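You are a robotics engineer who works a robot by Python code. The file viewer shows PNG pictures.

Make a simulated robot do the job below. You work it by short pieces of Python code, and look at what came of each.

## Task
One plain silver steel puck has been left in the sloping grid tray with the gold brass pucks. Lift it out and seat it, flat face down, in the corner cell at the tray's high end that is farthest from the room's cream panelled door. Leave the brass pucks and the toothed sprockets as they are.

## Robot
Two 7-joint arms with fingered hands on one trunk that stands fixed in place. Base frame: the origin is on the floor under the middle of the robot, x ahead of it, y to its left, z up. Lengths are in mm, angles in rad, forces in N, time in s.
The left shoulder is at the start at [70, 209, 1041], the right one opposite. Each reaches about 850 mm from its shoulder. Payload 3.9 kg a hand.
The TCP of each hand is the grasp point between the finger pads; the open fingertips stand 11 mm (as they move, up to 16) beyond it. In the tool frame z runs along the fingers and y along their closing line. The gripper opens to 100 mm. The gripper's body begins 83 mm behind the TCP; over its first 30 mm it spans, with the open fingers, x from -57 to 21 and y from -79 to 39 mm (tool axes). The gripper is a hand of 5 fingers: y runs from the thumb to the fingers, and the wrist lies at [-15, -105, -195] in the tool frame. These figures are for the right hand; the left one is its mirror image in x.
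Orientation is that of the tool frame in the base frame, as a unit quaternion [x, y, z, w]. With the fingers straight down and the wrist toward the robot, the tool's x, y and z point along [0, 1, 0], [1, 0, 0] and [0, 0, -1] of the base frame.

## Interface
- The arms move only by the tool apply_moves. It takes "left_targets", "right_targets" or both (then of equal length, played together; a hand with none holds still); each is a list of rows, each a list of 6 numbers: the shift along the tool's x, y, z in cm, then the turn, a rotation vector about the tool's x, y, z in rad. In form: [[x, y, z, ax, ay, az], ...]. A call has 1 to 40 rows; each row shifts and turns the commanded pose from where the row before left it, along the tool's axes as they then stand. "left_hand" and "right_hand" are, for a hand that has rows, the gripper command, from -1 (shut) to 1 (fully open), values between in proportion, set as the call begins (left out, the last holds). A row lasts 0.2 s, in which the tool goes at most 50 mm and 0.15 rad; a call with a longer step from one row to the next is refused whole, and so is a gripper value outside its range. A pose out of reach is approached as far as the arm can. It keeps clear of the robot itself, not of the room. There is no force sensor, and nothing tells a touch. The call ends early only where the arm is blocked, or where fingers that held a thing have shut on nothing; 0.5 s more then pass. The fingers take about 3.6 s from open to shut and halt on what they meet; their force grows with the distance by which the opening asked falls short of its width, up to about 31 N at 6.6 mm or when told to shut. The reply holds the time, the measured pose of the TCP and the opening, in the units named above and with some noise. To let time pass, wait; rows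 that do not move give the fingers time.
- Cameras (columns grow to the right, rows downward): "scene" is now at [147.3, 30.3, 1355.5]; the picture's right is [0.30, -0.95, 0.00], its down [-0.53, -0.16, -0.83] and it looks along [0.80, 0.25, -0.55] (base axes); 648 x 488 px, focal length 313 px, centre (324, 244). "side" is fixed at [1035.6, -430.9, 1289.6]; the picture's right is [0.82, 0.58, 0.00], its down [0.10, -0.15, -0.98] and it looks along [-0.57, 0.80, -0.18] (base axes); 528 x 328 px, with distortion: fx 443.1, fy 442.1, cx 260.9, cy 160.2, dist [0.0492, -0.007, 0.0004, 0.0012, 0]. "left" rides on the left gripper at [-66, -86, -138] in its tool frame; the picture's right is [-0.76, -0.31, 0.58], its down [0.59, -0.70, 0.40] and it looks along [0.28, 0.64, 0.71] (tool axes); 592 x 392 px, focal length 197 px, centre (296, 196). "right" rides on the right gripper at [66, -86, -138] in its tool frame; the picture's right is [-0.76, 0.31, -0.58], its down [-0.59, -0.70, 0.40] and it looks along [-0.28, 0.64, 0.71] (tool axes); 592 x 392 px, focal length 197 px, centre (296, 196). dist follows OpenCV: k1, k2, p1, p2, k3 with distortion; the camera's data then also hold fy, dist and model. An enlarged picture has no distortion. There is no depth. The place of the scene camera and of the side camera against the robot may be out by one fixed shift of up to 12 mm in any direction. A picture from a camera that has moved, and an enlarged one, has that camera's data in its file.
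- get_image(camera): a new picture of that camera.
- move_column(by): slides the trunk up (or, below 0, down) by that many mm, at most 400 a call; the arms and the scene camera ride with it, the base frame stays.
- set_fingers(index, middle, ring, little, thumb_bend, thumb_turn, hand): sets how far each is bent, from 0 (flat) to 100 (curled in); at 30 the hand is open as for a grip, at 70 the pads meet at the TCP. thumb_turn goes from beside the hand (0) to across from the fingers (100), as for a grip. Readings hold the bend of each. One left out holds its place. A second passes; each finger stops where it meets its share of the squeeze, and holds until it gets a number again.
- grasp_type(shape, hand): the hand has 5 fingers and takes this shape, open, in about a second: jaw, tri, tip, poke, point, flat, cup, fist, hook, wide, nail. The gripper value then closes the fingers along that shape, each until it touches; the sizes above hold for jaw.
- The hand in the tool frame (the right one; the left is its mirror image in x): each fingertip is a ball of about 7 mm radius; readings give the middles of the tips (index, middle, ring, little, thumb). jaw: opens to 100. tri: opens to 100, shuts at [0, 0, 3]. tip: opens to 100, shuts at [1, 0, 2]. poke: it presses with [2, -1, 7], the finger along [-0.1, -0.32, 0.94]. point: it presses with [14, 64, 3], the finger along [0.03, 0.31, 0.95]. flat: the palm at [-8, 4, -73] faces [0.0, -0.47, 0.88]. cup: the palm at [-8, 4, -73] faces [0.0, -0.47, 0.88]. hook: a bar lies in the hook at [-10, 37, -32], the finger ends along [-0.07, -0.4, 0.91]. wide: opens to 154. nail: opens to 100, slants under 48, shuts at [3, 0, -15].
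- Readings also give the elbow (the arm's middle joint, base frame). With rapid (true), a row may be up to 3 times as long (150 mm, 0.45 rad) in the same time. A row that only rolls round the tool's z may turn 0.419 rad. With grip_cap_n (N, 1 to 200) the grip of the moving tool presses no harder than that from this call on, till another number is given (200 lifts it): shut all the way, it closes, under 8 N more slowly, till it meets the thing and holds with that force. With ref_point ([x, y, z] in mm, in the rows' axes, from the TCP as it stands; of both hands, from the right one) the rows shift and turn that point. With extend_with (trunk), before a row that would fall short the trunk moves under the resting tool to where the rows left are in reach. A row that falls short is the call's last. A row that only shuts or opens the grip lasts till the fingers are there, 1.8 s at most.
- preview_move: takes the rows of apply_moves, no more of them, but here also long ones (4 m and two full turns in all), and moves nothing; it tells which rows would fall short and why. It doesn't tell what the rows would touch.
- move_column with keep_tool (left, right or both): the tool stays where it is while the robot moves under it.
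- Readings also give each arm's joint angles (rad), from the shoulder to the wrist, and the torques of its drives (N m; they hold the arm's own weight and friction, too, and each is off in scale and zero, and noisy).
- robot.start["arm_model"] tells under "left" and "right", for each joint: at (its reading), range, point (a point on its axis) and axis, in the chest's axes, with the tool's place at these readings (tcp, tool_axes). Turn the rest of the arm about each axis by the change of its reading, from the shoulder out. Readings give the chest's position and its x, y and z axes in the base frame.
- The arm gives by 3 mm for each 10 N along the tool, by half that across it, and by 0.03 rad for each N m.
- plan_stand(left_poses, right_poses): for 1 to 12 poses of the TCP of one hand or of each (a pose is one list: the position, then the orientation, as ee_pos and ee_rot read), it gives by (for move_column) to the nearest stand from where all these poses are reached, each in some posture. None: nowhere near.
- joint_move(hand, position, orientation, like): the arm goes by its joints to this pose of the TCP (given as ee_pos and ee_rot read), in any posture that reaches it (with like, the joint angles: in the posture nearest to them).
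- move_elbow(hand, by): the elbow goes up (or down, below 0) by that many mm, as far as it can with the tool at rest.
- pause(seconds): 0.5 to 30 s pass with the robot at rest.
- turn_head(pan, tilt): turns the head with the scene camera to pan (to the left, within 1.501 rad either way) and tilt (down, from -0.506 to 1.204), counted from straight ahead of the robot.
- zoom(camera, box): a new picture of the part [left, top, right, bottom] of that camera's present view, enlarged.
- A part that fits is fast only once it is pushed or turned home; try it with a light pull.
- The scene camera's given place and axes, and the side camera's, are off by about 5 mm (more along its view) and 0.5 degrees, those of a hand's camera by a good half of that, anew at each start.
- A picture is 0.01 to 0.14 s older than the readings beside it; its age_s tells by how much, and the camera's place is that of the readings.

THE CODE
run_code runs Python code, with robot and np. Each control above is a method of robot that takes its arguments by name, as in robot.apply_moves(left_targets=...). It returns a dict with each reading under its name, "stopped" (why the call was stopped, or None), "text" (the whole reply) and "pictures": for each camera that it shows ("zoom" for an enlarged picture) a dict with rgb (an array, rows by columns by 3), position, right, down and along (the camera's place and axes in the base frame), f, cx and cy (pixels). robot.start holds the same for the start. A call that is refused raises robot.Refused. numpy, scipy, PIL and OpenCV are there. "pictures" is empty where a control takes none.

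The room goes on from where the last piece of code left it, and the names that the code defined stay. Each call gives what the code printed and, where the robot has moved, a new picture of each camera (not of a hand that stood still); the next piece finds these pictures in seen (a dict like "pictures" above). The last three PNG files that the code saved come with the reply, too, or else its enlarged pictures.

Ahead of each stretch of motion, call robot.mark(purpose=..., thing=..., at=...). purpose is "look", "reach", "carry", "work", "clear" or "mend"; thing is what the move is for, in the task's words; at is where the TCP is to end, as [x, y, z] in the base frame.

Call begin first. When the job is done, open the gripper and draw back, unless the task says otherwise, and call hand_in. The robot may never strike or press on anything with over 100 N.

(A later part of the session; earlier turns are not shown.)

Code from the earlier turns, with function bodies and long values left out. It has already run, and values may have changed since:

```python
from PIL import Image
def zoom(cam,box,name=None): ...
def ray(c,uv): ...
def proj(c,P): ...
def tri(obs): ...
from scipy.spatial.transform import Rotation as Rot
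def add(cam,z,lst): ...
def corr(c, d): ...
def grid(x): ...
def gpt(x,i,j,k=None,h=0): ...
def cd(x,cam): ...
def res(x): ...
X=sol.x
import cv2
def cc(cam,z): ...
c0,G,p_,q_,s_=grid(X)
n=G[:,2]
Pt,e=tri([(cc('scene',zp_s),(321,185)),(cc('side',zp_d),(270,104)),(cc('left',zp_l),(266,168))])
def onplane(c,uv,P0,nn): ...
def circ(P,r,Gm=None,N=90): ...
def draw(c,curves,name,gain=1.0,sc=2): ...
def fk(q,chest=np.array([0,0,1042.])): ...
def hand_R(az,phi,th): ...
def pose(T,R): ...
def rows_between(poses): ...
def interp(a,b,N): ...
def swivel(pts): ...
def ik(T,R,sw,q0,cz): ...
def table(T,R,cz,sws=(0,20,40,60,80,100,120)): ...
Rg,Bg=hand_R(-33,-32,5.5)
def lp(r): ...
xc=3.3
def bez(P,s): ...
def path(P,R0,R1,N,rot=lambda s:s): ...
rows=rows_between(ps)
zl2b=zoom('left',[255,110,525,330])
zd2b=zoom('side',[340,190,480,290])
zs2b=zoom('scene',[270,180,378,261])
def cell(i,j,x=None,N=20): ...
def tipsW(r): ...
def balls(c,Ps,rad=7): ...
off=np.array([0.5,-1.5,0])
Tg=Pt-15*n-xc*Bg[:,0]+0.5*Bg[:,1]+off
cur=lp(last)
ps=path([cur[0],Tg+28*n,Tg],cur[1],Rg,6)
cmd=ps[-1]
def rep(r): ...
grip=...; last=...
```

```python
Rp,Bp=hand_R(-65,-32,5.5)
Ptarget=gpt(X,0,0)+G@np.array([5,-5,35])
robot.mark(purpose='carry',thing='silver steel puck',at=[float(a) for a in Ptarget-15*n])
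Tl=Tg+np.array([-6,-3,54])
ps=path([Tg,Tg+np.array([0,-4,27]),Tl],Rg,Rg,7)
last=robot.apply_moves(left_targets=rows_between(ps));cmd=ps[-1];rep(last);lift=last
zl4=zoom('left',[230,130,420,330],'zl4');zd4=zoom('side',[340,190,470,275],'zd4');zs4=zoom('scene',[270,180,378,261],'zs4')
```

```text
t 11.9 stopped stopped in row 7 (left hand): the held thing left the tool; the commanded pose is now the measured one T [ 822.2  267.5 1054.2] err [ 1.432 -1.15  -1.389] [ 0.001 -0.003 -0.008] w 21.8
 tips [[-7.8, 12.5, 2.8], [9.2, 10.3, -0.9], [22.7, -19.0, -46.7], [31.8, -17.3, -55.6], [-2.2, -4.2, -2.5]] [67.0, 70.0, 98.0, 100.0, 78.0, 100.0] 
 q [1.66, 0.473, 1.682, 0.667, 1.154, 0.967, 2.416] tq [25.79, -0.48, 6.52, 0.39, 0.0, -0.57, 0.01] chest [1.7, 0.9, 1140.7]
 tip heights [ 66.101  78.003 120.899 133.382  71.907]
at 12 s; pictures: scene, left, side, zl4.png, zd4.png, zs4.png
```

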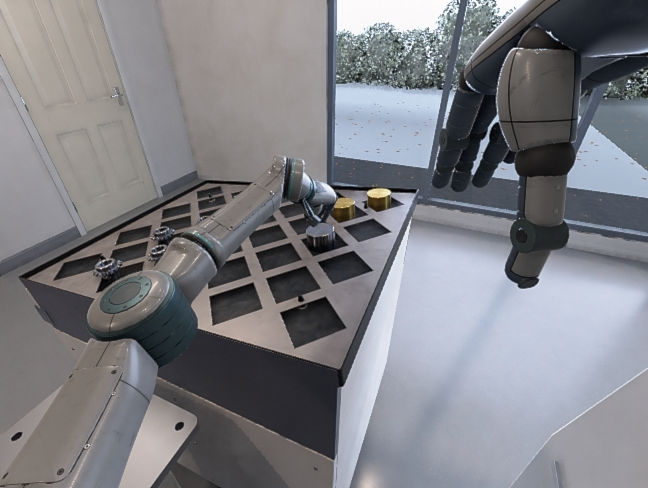

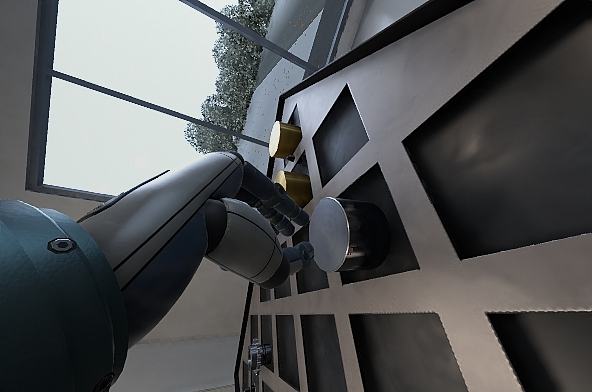

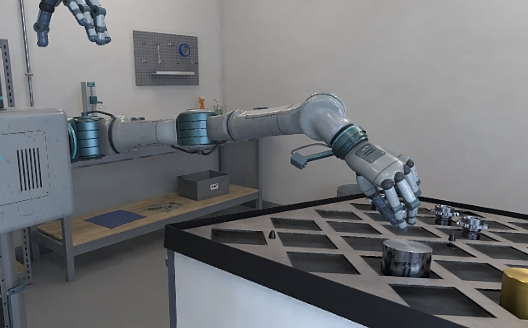

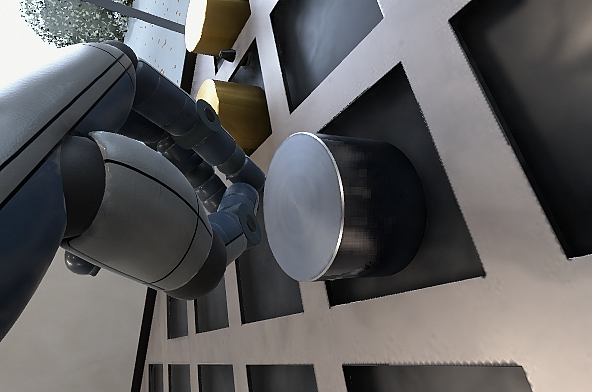

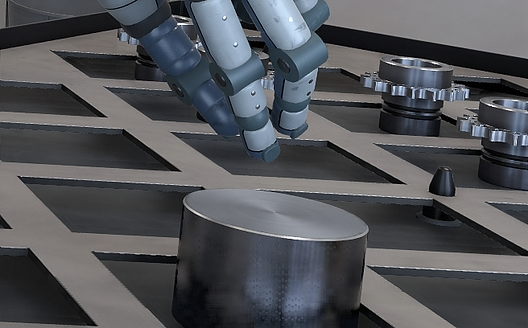

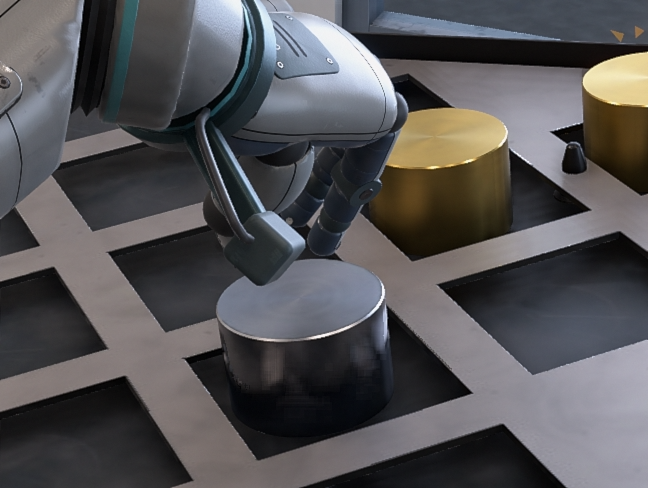

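```python
zd5=zoom('side',[350,222,460,290]);zl5=zoom('left',[280,150,440,300]);zs5=zoom('scene',[270,195,378,276])
P2,e=tri([(cc('scene',zs4),(301,300)),(cc('side',zd4),(275,214))]);print(P2,e,G.T@(P2-gpt(X,2,1)))
P2l=onplane(cc('left',zl4),(301,204),Pt,n);print(P2l)
for cam,z,nm in [('left',zl5,'o1'),('side',zd5,'o2'),('scene',zs5,'o3')]:
    c=cc(cam,z)
    draw(c,[circ(P2,37.5),np.vstack([cell(2,1),cell(1,1),cell(2,0),cell(2,2),cell(1,0)]),balls(c,tipsW(last)[[0,1,4]])],nm,gain=1.6)
print(grip['text']);print(lift['text'])
```

```text
[ 832.901  270.673 1016.236] [0.3, 0.3] [11.443 -2.71  34.219]
[ 831.693  267.662 1017.299]
t: 10.2
left_ee_pos: [826.3, 271.2, 1003.2]
left_ee_rot: [0.842, 0.484, 0.232, -0.048]
left_width: 64.5
left_shape: tri
left_bend: [44.0, 43.0, 97.0, 100.0, 44.0, 99.0]
left_fingertips: [[-10.0, 40.0, 3.6], [9.1, 40.9, 3.4], [23.1, -17.8, -47.3], [31.8, -17.3, -55.6], [-0.2, -43.3, 3.3]]
left_joint angles: [1.574, 0.457, 1.688, 0.639, 1.15, 0.873, 2.445]
left_joint torques: [25.51, 1.05, 5.2, -0.84, -0.58, -0.45, 0.03]
left_elbow: [339.8, 306.6, 1146.0]
right_ee_pos: [366.4, -1.6, 1344.2]
right_ee_rot: [0.585, 0.811, 0.0, -0.001]
right_width: 99.9
right_shape: jaw
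right_bend: [30.0, 30.0, 30.0, 30.0, 30.0, 98.0]
right_fingertips: [[6.8, 55.1, 0.5], [-10.9, 57.3, 4.4], [-27.9, 57.8, -0.4], [-42.7, 53.2, -21.2], [-0.4, -58.0, 2.4]]
right_joint angles: [2.665, 0.539, 1.581, 1.621, 1.424, 1.986, -2.909]
right_joint torques: [8.94, 0.55, 4.51, -5.77, -0.66, -0.68, 0.02]
right_elbow: [190.2, -330.1, 1375.2]
left joints allow a turn about the tool's z of: [0.0, 0.0]
trunk travel left (down, up): [-783.0, 57.0]
chest position: [1.7, -0.2, 1140.5]
chest axes: [[1.0, 0.0, -0.0002], [0.0, 1.0, 0.0007], [0.0002, -0.0007, 1.0]]
head pan, tilt: [0.302, 0.583]
t: 11.9
left_ee_pos: [822.2, 267.5, 1054.2]
left_ee_rot: [0.844, 0.482, 0.231, -0.042]
left_width: 21.8
left_shape: tri
left_bend: [67.0, 70.0, 98.0, 100.0, 78.0, 100.0]
left_fingertips: [[-7.8, 12.5, 2.8], [9.2, 10.3, -0.9], [22.7, -19.0, -46.7], [31.8, -17.3, -55.6], [-2.2, -4.2, -2.5]]
left_joint angles: [1.66, 0.473, 1.682, 0.667, 1.154, 0.967, 2.416]
left_joint torques: [25.79, -0.48, 6.52, 0.39, 0.0, -0.57, 0.01]
left_elbow: [337.3, 314.2, 1168.3]
right_ee_pos: [366.7, 0.2, 1344.0]
right_ee_rot: [0.585, 0.811, -0.001, 0.0]
right_width: 99.9
right_shape: jaw
right_bend: [30.0, 30.0, 30.0, 30.0, 30.0, 98.0]
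right_fingertips: [[6.8, 55.1, 0.5], [-10.9, 57.3, 4.4], [-27.9, 57.8, -0.4], [-42.7, 53.2, -21.2], [-0.4, -58.0, 2.4]]
right_joint angles: [2.665, 0.539, 1.581, 1.623, 1.424, 1.984, -2.909]
right_joint torques: [9.32, 0.13, 4.62, -6.12, -0.54, -0.53, -0.02]
right_elbow: [190.2, -330.1, 1375.2]
left joints allow a turn about the tool's z of: [0.0, -0.175]
trunk travel left (down, up): [-783.0, 57.0]
chest position: [1.7, 0.9, 1140.7]
chest axes: [[1.0, 0.0, -0.0016], [0.0, 1.0, -0.0003], [0.0016, 0.0003, 1.0]]
head pan, tilt: [0.302, 0.583]
stopped in row 7 (left hand): the held thing left the tool; the commanded pose is now the measured one
at 13 s; pictures: o1.png, o2.png, o3.png
```

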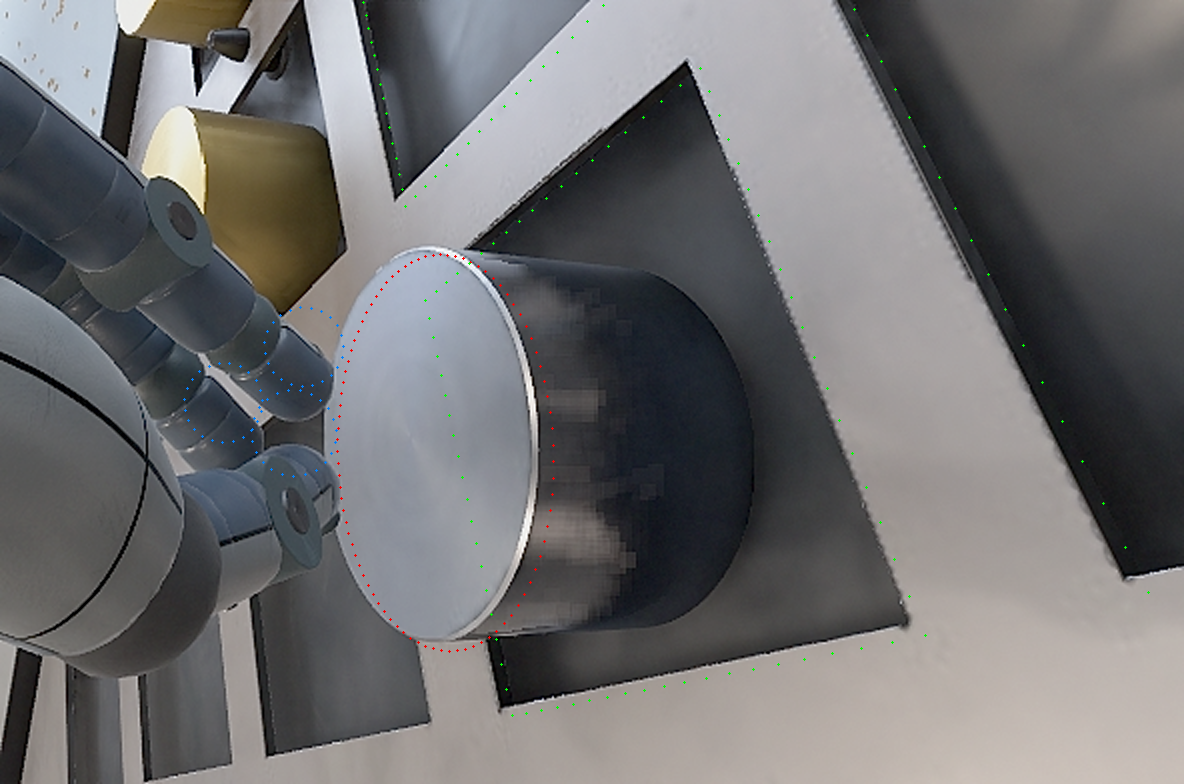

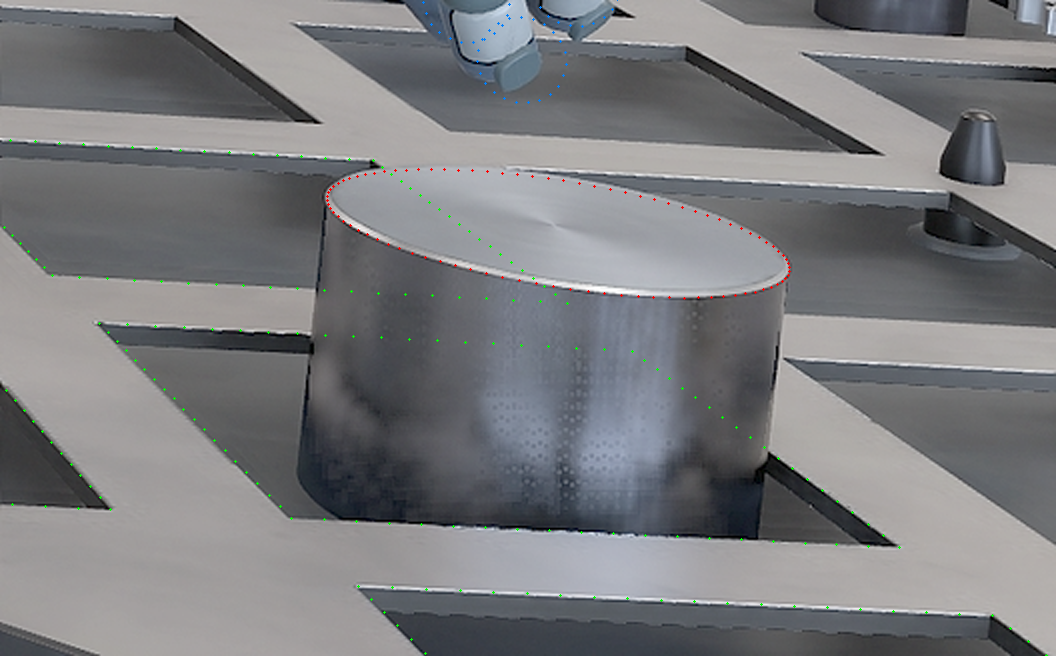

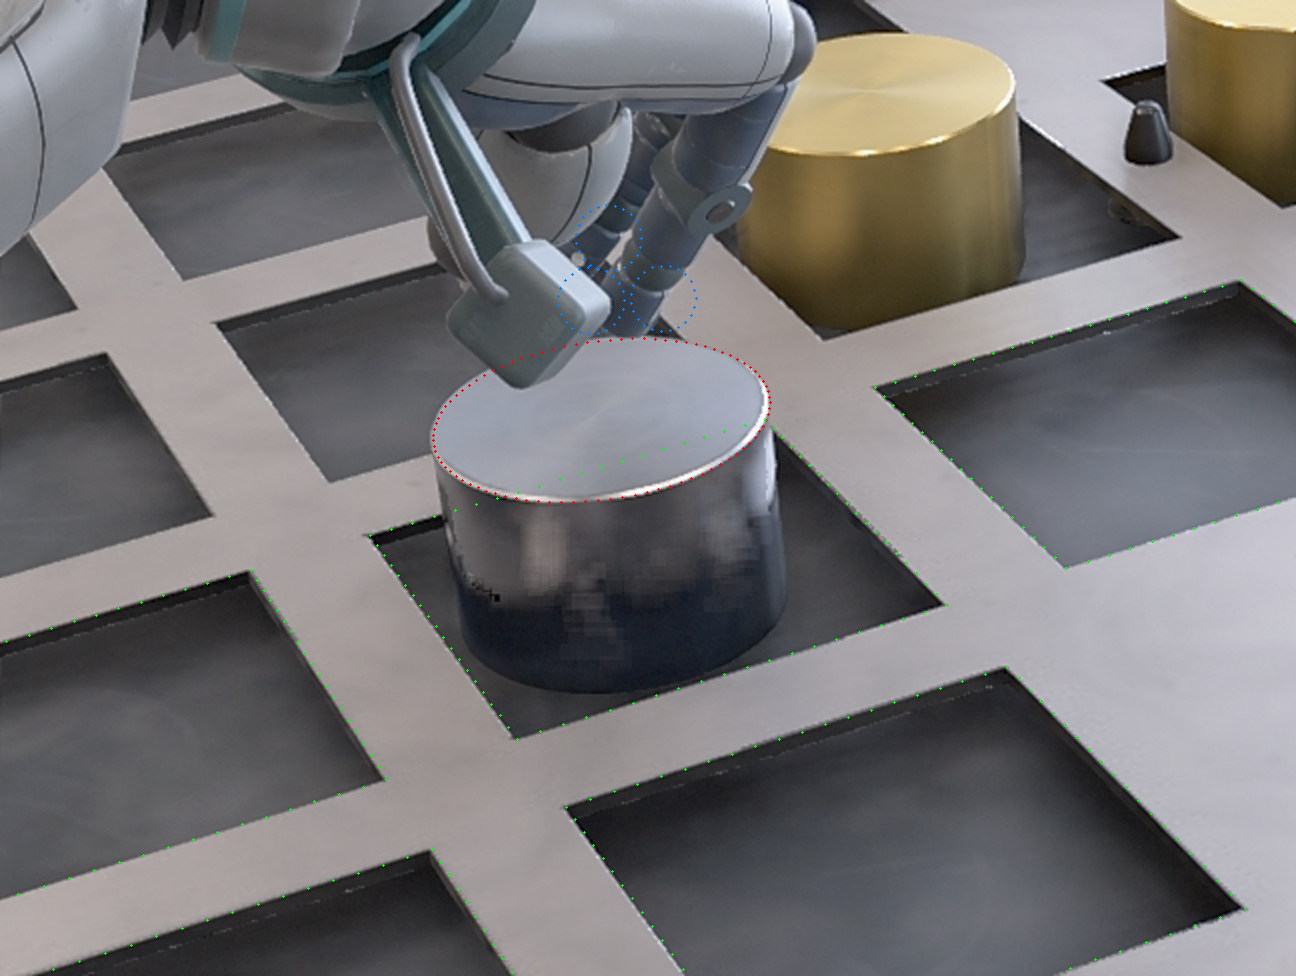

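```python
P2=P2+0.6*n
off=np.array([0.2,-1.2,0])
Rg,Bg=hand_R(-38,-36,2.5);xc=2.3
Tg=P2-18.5*n-xc*Bg[:,0]+1.0*Bg[:,1]+off
print(Tg,[np.linalg.norm(Tg+h*n+Rg@np.array([15,-105,-195])-[70,208.7,1140]).round(1) for h in (0,20,45)])
cur=lp(last)
Th=Tg+46*n+np.array([-2,0,0])
ps=interp(cur,(Th,Rg),16)+path([Th,Tg+24*n,Tg],Rg,Rg,7)[1:]
rows=rows_between(ps)
pv=robot.preview_move(left_targets=rows)['text'];print(pv)
if pv.startswith('every row'):
    robot.mark(purpose='mend',thing='silver steel puck',at=[float(a) for a in Tg])
    last=robot.apply_moves(left_targets=rows,left_hand=1);cmd=ps[-1];rep(last);down=last
    print((tipsW(last)-P2-off)@Bg)
    zl3=zoom('left',[230,130,420,330],'zl3');zd3=zoom('side',[340,205,470,290],'zd3')
```

```text
[832.245 264.892 998.773] [np.float64(616.7), np.float64(618.3), np.float64(621.2)]
every row is in reach
left fingertips at the last pose, as now bent (base frame): [[835.0, 254.0, 995.0], [842.0, 269.0, 1002.0], [815.0, 279.0, 1044.0], [816.0, 282.0, 1057.0], [826.0, 272.0, 996.0]]
t 17.6 stopped None T [831.3 265.  999.7] err [-0.945  0.108  0.927] [-0.006  0.005  0.003] w 99.5
 tips [[-9.7, 55.0, -0.4], [8.2, 57.5, 3.9], [23.8, -15.2, -40.2], [33.0, -16.0, -49.4], [0.1, -58.3, 2.7]] [30.0, 30.0, 93.0, 96.0, 27.0, 98.0] 
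 q [1.573, 0.417, 1.691, 0.583, 1.19, 0.867, 2.299] tq [25.77, 0.54, 5.7, 0.96, -0.06, -0.7, 0.08] chest [0.5, -0.4, 1140.2]
 tip heights [14.19  21.199 62.935 75.721 12.416]
[[-10.827  55.453  20.486]
 [  6.245  57.591  13.477]
 [ -6.952 -16.957 -28.258]
 [ -4.819 -18.324 -41.045]
 [ -1.439 -57.91   22.261]]
at 18 s; pictures: scene, left, side, zl3.png, zd3.png
```

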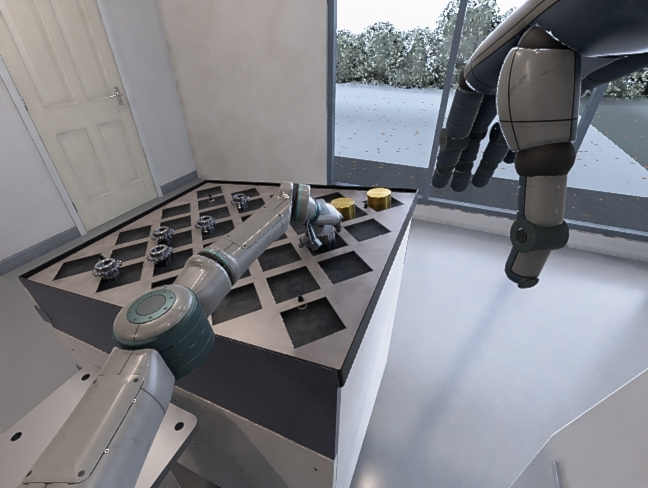

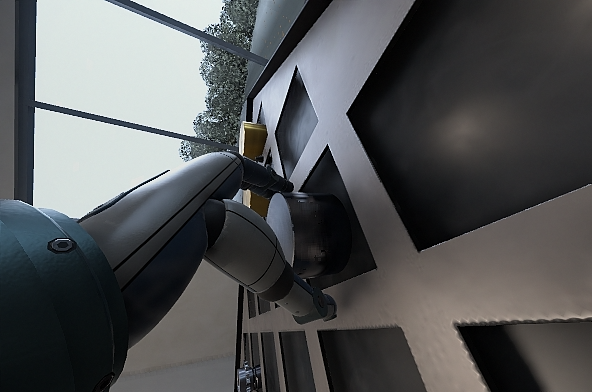

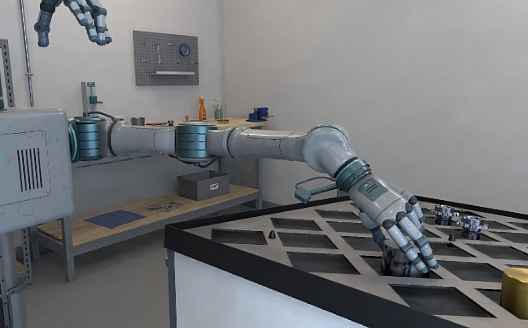

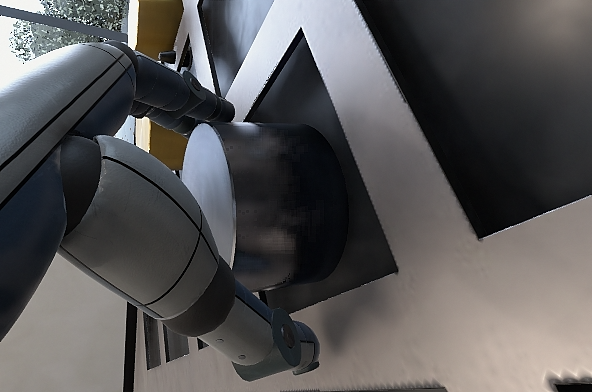

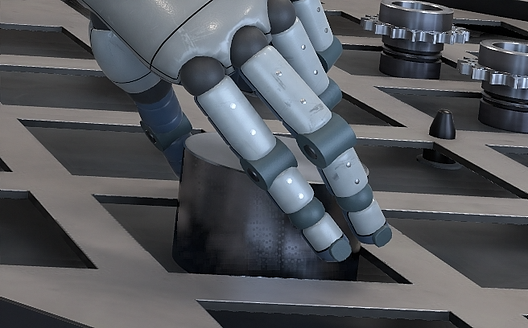

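```python
last=robot.apply_moves(left_targets=[[0]*6],left_hand=-1);rep(last)
for k in range(3):
    last=robot.pause(seconds=0.8);rep(last)
grip=last
print((tipsW(last)-P2-off)@Bg)
zl3=zoom('left',[230,160,400,330]);zd3=zoom('side',[355,215,455,280]);zs3=zoom('scene',[270,190,378,271])
for cam,z,nm in [('left',zl3,'o1'),('side',zd3,'o2'),('scene',zs3,'o3')]:
    c=cc(cam,z)
    draw(c,[circ(P2,37.5),np.vstack([cell(2,1)]),balls(c,tipsW(last)[[0,1,4]])],nm,gain=1.8)
```

```text
t 19.5 stopped None T [ 830.4  263.9 1000.5] err [-1.845 -0.992  1.727] [-0.004  0.004  0.004] w 62.9
 tips [[-9.8, 39.4, 2.9], [7.6, 41.2, 4.2], [24.4, -18.1, -46.3], [31.4, -17.3, -56.5], [0.7, -42.1, 3.0]] [45.0, 43.0, 97.0, 100.0, 44.0, 99.0] 
 q [1.574, 0.414, 1.691, 0.579, 1.189, 0.869, 2.299] tq [25.77, 1.06, 4.96, -0.47, -0.4, -0.22, -0.01] chest [0.6, -0.8, 1140.2]
 tip heights [11.379 20.551 68.752 81.143 13.904]
t 20.3 stopped None T [ 830.   264.1 1000.5] err [-2.245 -0.792  1.727] [ 0.003  0.003 -0.001] w 60.5
 tips [[-9.8, 39.4, 2.9], [9.9, 41.6, 3.7], [23.7, -20.4, -53.3], [32.1, -16.8, -62.3], [-0.2, -42.0, 4.3]] [45.0, 43.0, 100.0, 100.0, 45.0, 99.0] 
 q [1.573, 0.414, 1.689, 0.579, 1.19, 0.869, 2.292] tq [24.7, 1.89, 5.39, -0.31, -0.44, -0.68, 0.03] chest [-1.8, 0.3, 1141.1]
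 tip heights [11.206 22.223 73.968 86.319 12.526]
t 21.1 stopped None T [ 829.9  264.2 1000.5] err [-2.345 -0.692  1.727] [ 0.004  0.006 -0.003] w 60.5
 tips [[-9.8, 39.4, 2.9], [9.9, 41.6, 3.7], [23.4, -19.1, -53.6], [32.1, -16.8, -62.3], [-0.2, -42.0, 4.3]] [45.0, 43.0, 100.0, 100.0, 45.0, 99.0] 
 q [1.573, 0.415, 1.689, 0.581, 1.19, 0.869, 2.288] tq [24.95, 1.53, 4.93, -0.8, -0.56, -0.59, 0.07] chest [-1.8, 0.4, 1141.2]
 tip heights [11.099 22.099 74.17  86.396 12.664]
t 21.9 stopped None T [ 829.9  264.2 1000.5] err [-2.345 -0.692  1.727] [ 0.004  0.006 -0.003] w 60.5
 tips [[-9.8, 39.4, 2.9], [9.9, 41.6, 3.7], [23.4, -19.1, -53.6], [32.1, -16.8, -62.3], [-0.2, -42.0, 4.3]] [45.0, 43.0, 100.0, 100.0, 45.0, 99.0] 
 q [1.573, 0.414, 1.689, 0.581, 1.19, 0.869, 2.288] tq [25.17, 1.88, 5.05, -0.81, -0.54, -0.62, 0.01] chest [-1.8, 0.4, 1141.2]
 tip heights [11.099 22.099 74.17  86.396 12.664]
[[-10.754  39.334  23.577]
 [  5.654  41.167  12.577]
 [-16.98  -21.494 -39.493]
 [-15.055 -19.631 -51.72 ]
 [ -2.02  -42.16   22.012]]
at 22 s; pictures: scene, left, side, o1.png, o2.png, o3.png
```

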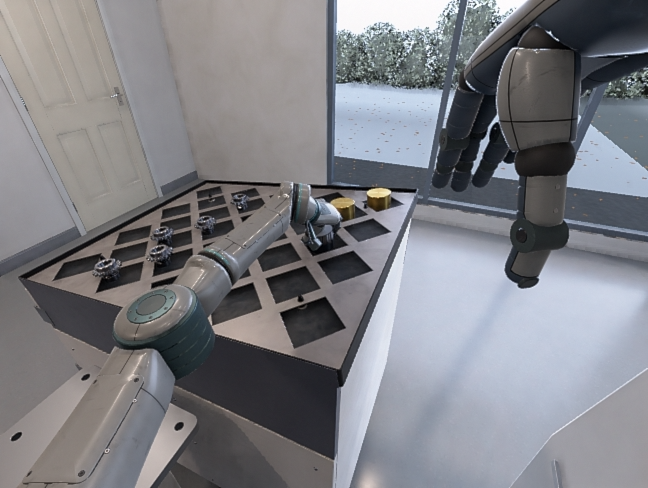

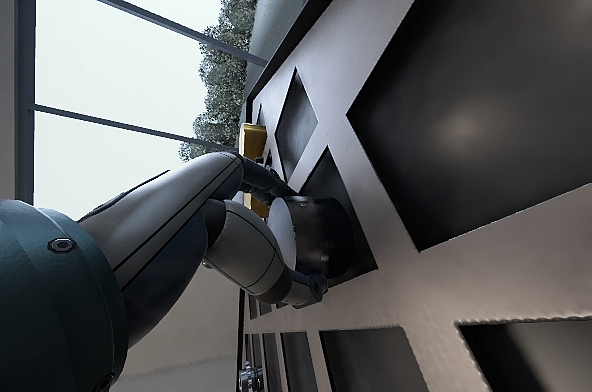

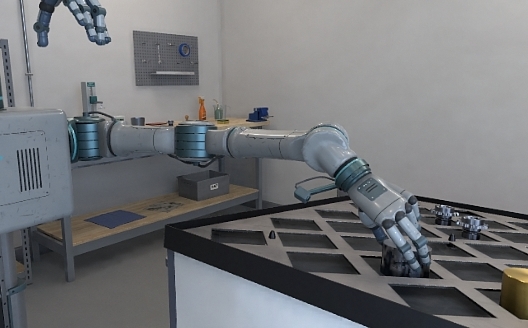

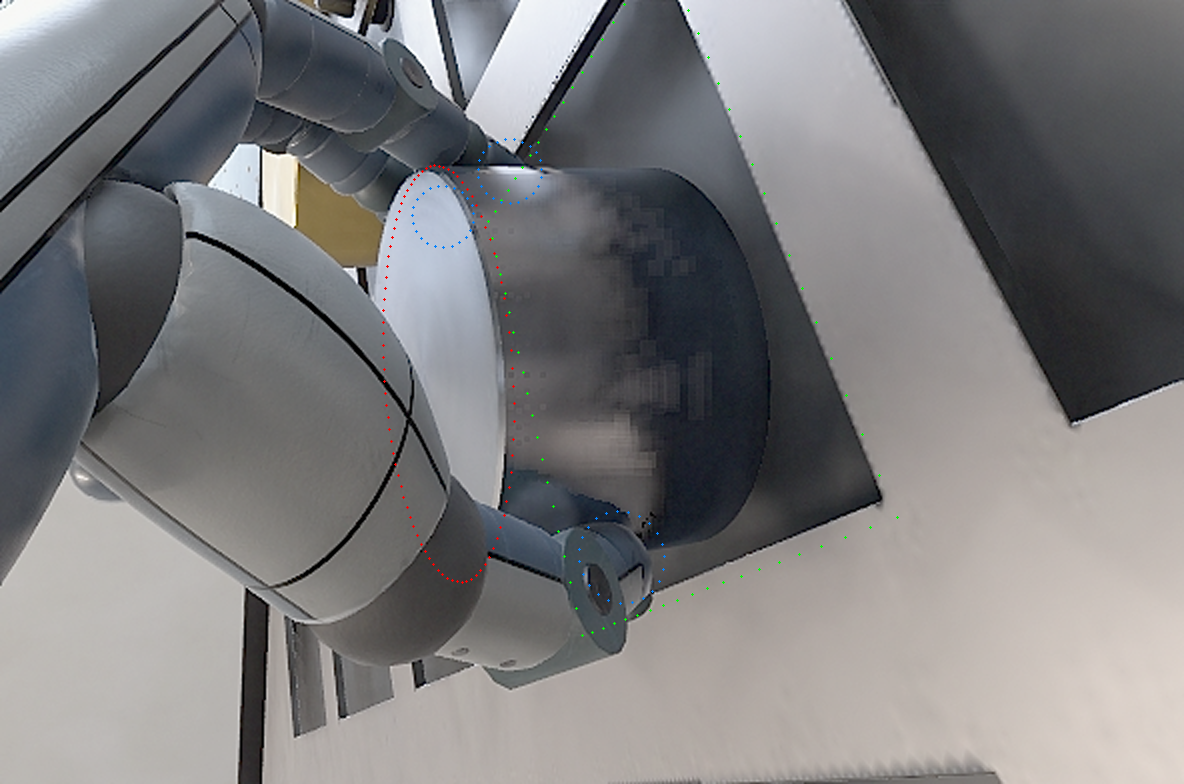

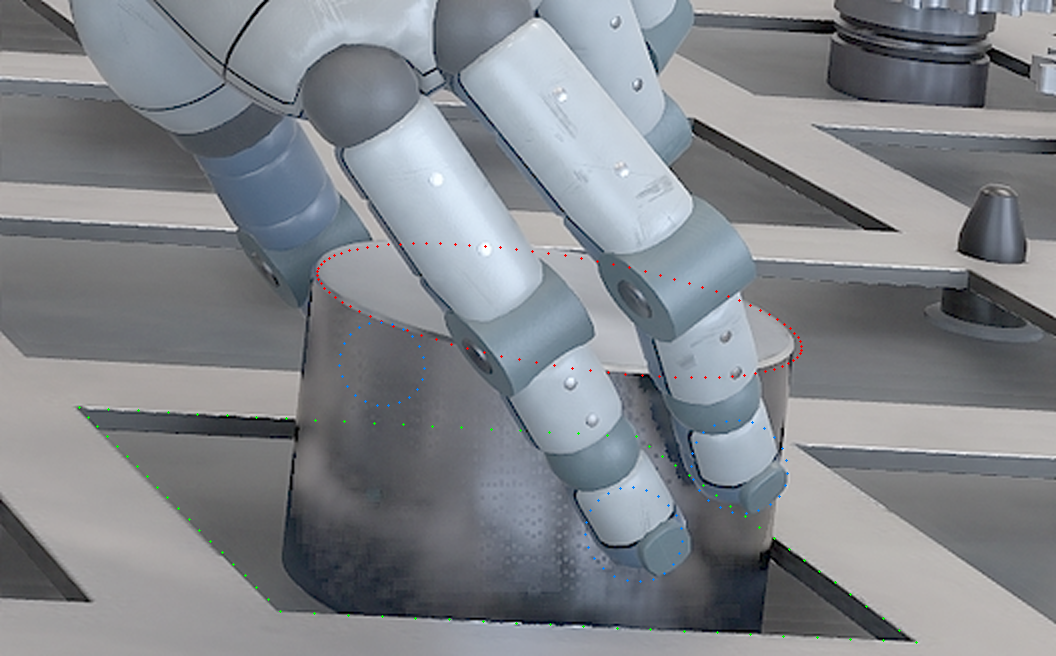

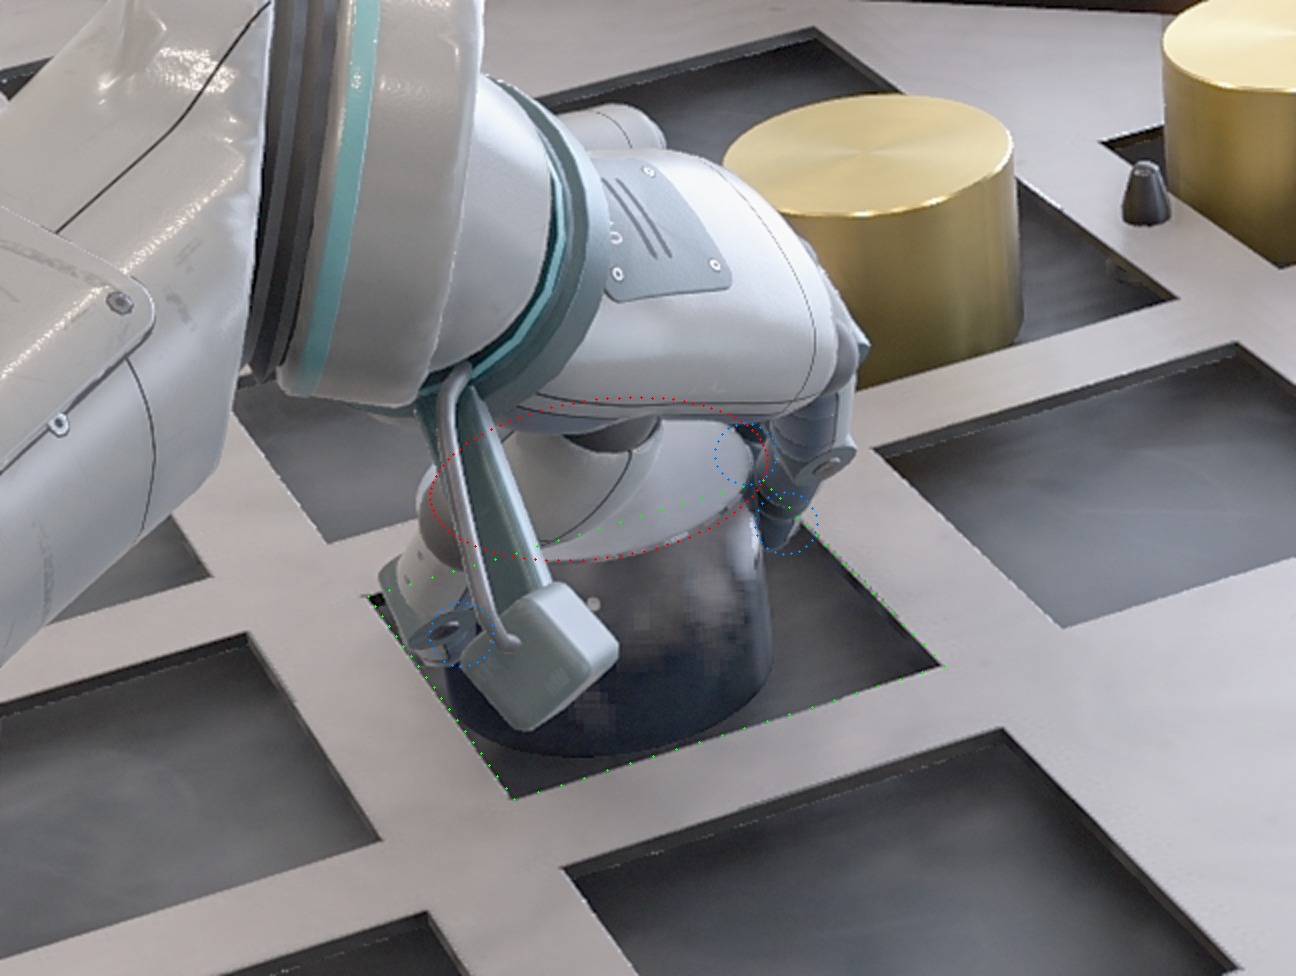

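```python
zd_g=zoom('side',[355,215,455,280])
robot.mark(purpose='carry',thing='silver steel puck',at=[float(a) for a in Ptarget-18*n])
ps=interp(cmd,(cmd[0]+np.array([-1,0,10]),Rg),5)
last=robot.apply_moves(left_targets=rows_between(ps));cmd=ps[-1];rep(last)
zl3=zoom('left',[230,160,400,330]);zd3=zoom('side',[355,215,455,280]);zs3=zoom('scene',[270,190,378,271])
for cam,z,nm in [('left',zl3,'o1'),('side',zd3,'o2'),('scene',zs3,'o3')]:
    c=cc(cam,z)
    draw(c,[circ(P2,37.5),np.vstack([cell(2,1)]),balls(c,tipsW(last)[[0,1,4]])],nm,gain=1.8)
```

```text
t 23.3 stopped None T [ 831.2  266.8 1003.9] err [-0.045  1.908 -4.873] [ 0.002  0.012 -0.006] w 59.3
 tips [[-9.8, 39.4, 2.9], [8.0, 40.4, 3.9], [23.4, -19.1, -53.6], [32.1, -16.8, -62.3], [-3.1, -43.0, 4.5]] [45.0, 44.0, 100.0, 100.0, 45.0, 98.0] 
 q [1.583, 0.419, 1.688, 0.585, 1.192, 0.883, 2.281] tq [39.38, 1.02, 10.3, 0.84, -0.57, -2.65, 0.04] chest [1.9, -0.1, 1140.7]
 tip heights [14.694 24.281 78.03  90.238 14.632]
at 23 s; pictures: scene, side, o1.png, o2.png, o3.png
```

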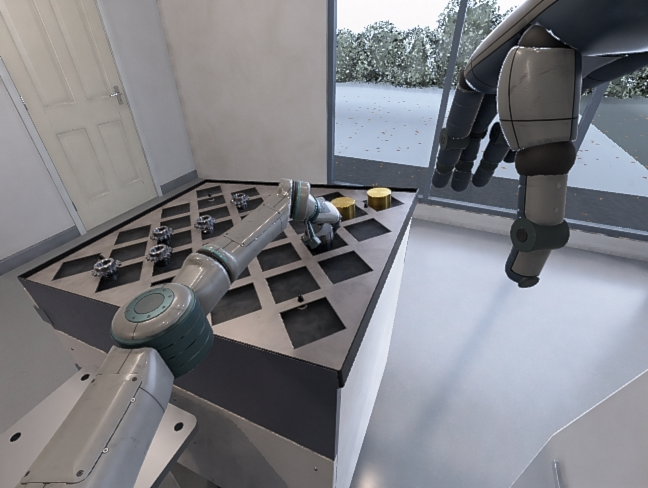

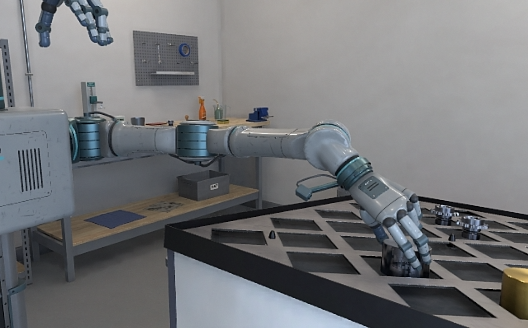

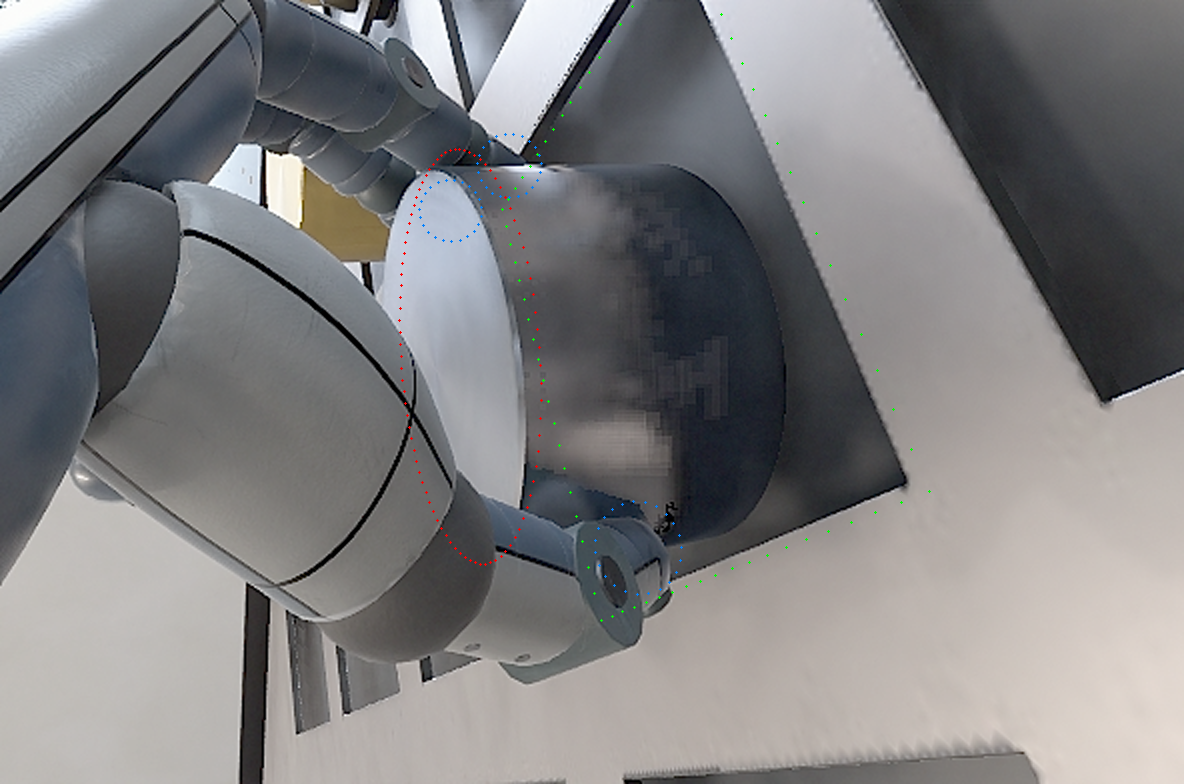

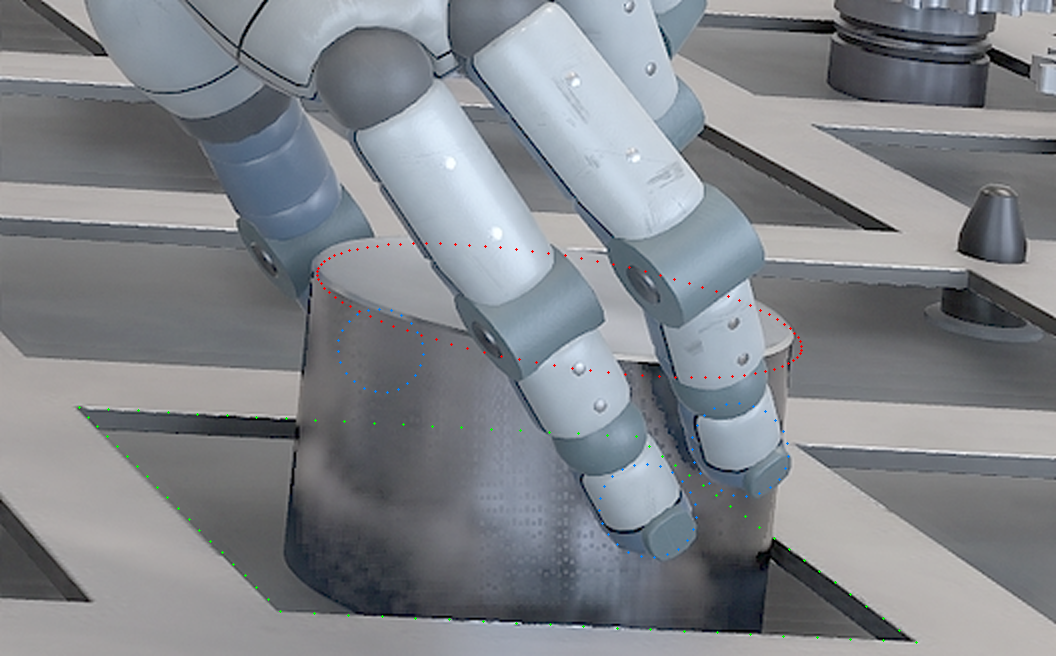

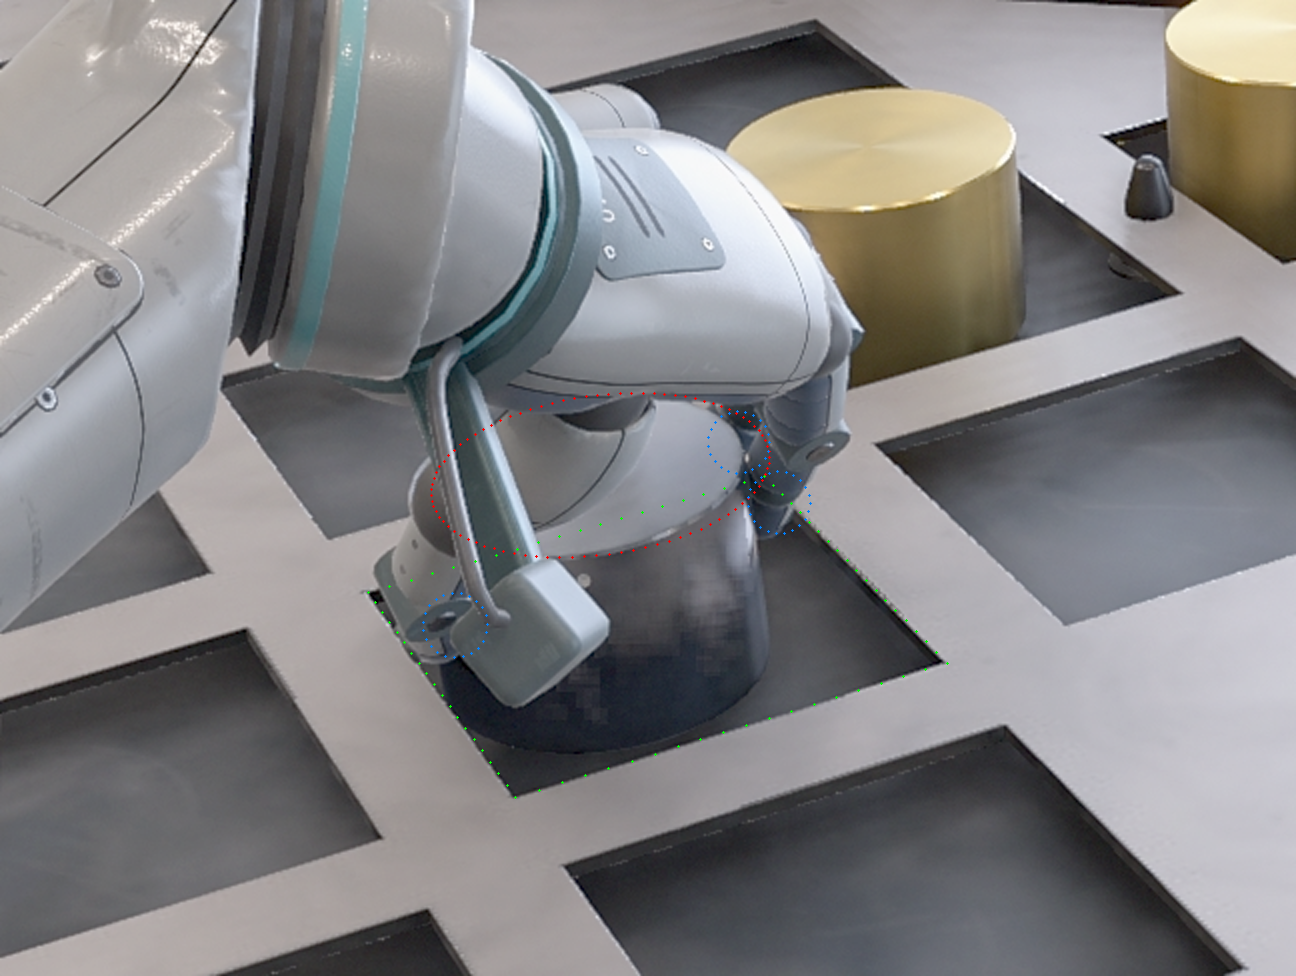

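```python
zlA=zl3
ps=path([cmd[0],cmd[0]+np.array([-2,1,22])],Rg,Rg,6)
last=robot.apply_moves(left_targets=rows_between(ps));cmd=ps[-1];rep(last)
zlB=zoom('left',[230,160,400,330]);zd3=zoom('side',[355,210,455,275]);zs3=zoom('scene',[270,190,378,271])
def gam(im,g=1.8): return np.clip(255*(im/255.)**(1/g),0,255).astype(np.uint8)
def cmp(a,b,name):
    A=cv2.cvtColor(gam(a['rgb']),cv2.COLOR_RGB2GRAY);B=cv2.cvtColor(gam(b['rgb']),cv2.COLOR_RGB2GRAY)
    Image.fromarray(cv2.resize(np.dstack([A,B,B]),None,fx=2,fy=2,interpolation=cv2.INTER_CUBIC)).save(name+'.png')
cmp(zlA,zlB,'o1')
for cam,z,nm in [('side',zd3,'o2'),('scene',zs3,'o3')]:
    c=cc(cam,z)
    draw(c,[circ(P2+[-4,4,24],37.5),np.vstack([cell(2,1)]),balls(c,tipsW(last)[[0,1,4]])],nm,gain=1.8)
```

```text
t 25.7 stopped None T [ 829.3  267.3 1032.5] err [0.055 1.408 1.727] [ 0.002  0.005 -0.001] w 58.7
 tips [[-9.6, 38.2, 4.1], [7.3, 38.9, 4.2], [23.2, -19.3, -55.2], [32.3, -16.5, -63.1], [-5.7, -44.4, 3.1]] [45.0, 44.0, 100.0, 100.0, 45.0, 96.0] 
 q [1.632, 0.44, 1.677, 0.625, 1.178, 0.93, 2.297] tq [43.01, 0.0, 10.89, 1.11, -0.63, -2.56, -0.01] chest [3.1, 0.0, 1141.7]
 tip heights [ 42.426  52.28  107.433 119.268  42.35 ]
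at 26 s; pictures: scene, left, side, o1.png, o2.png, o3.png
```

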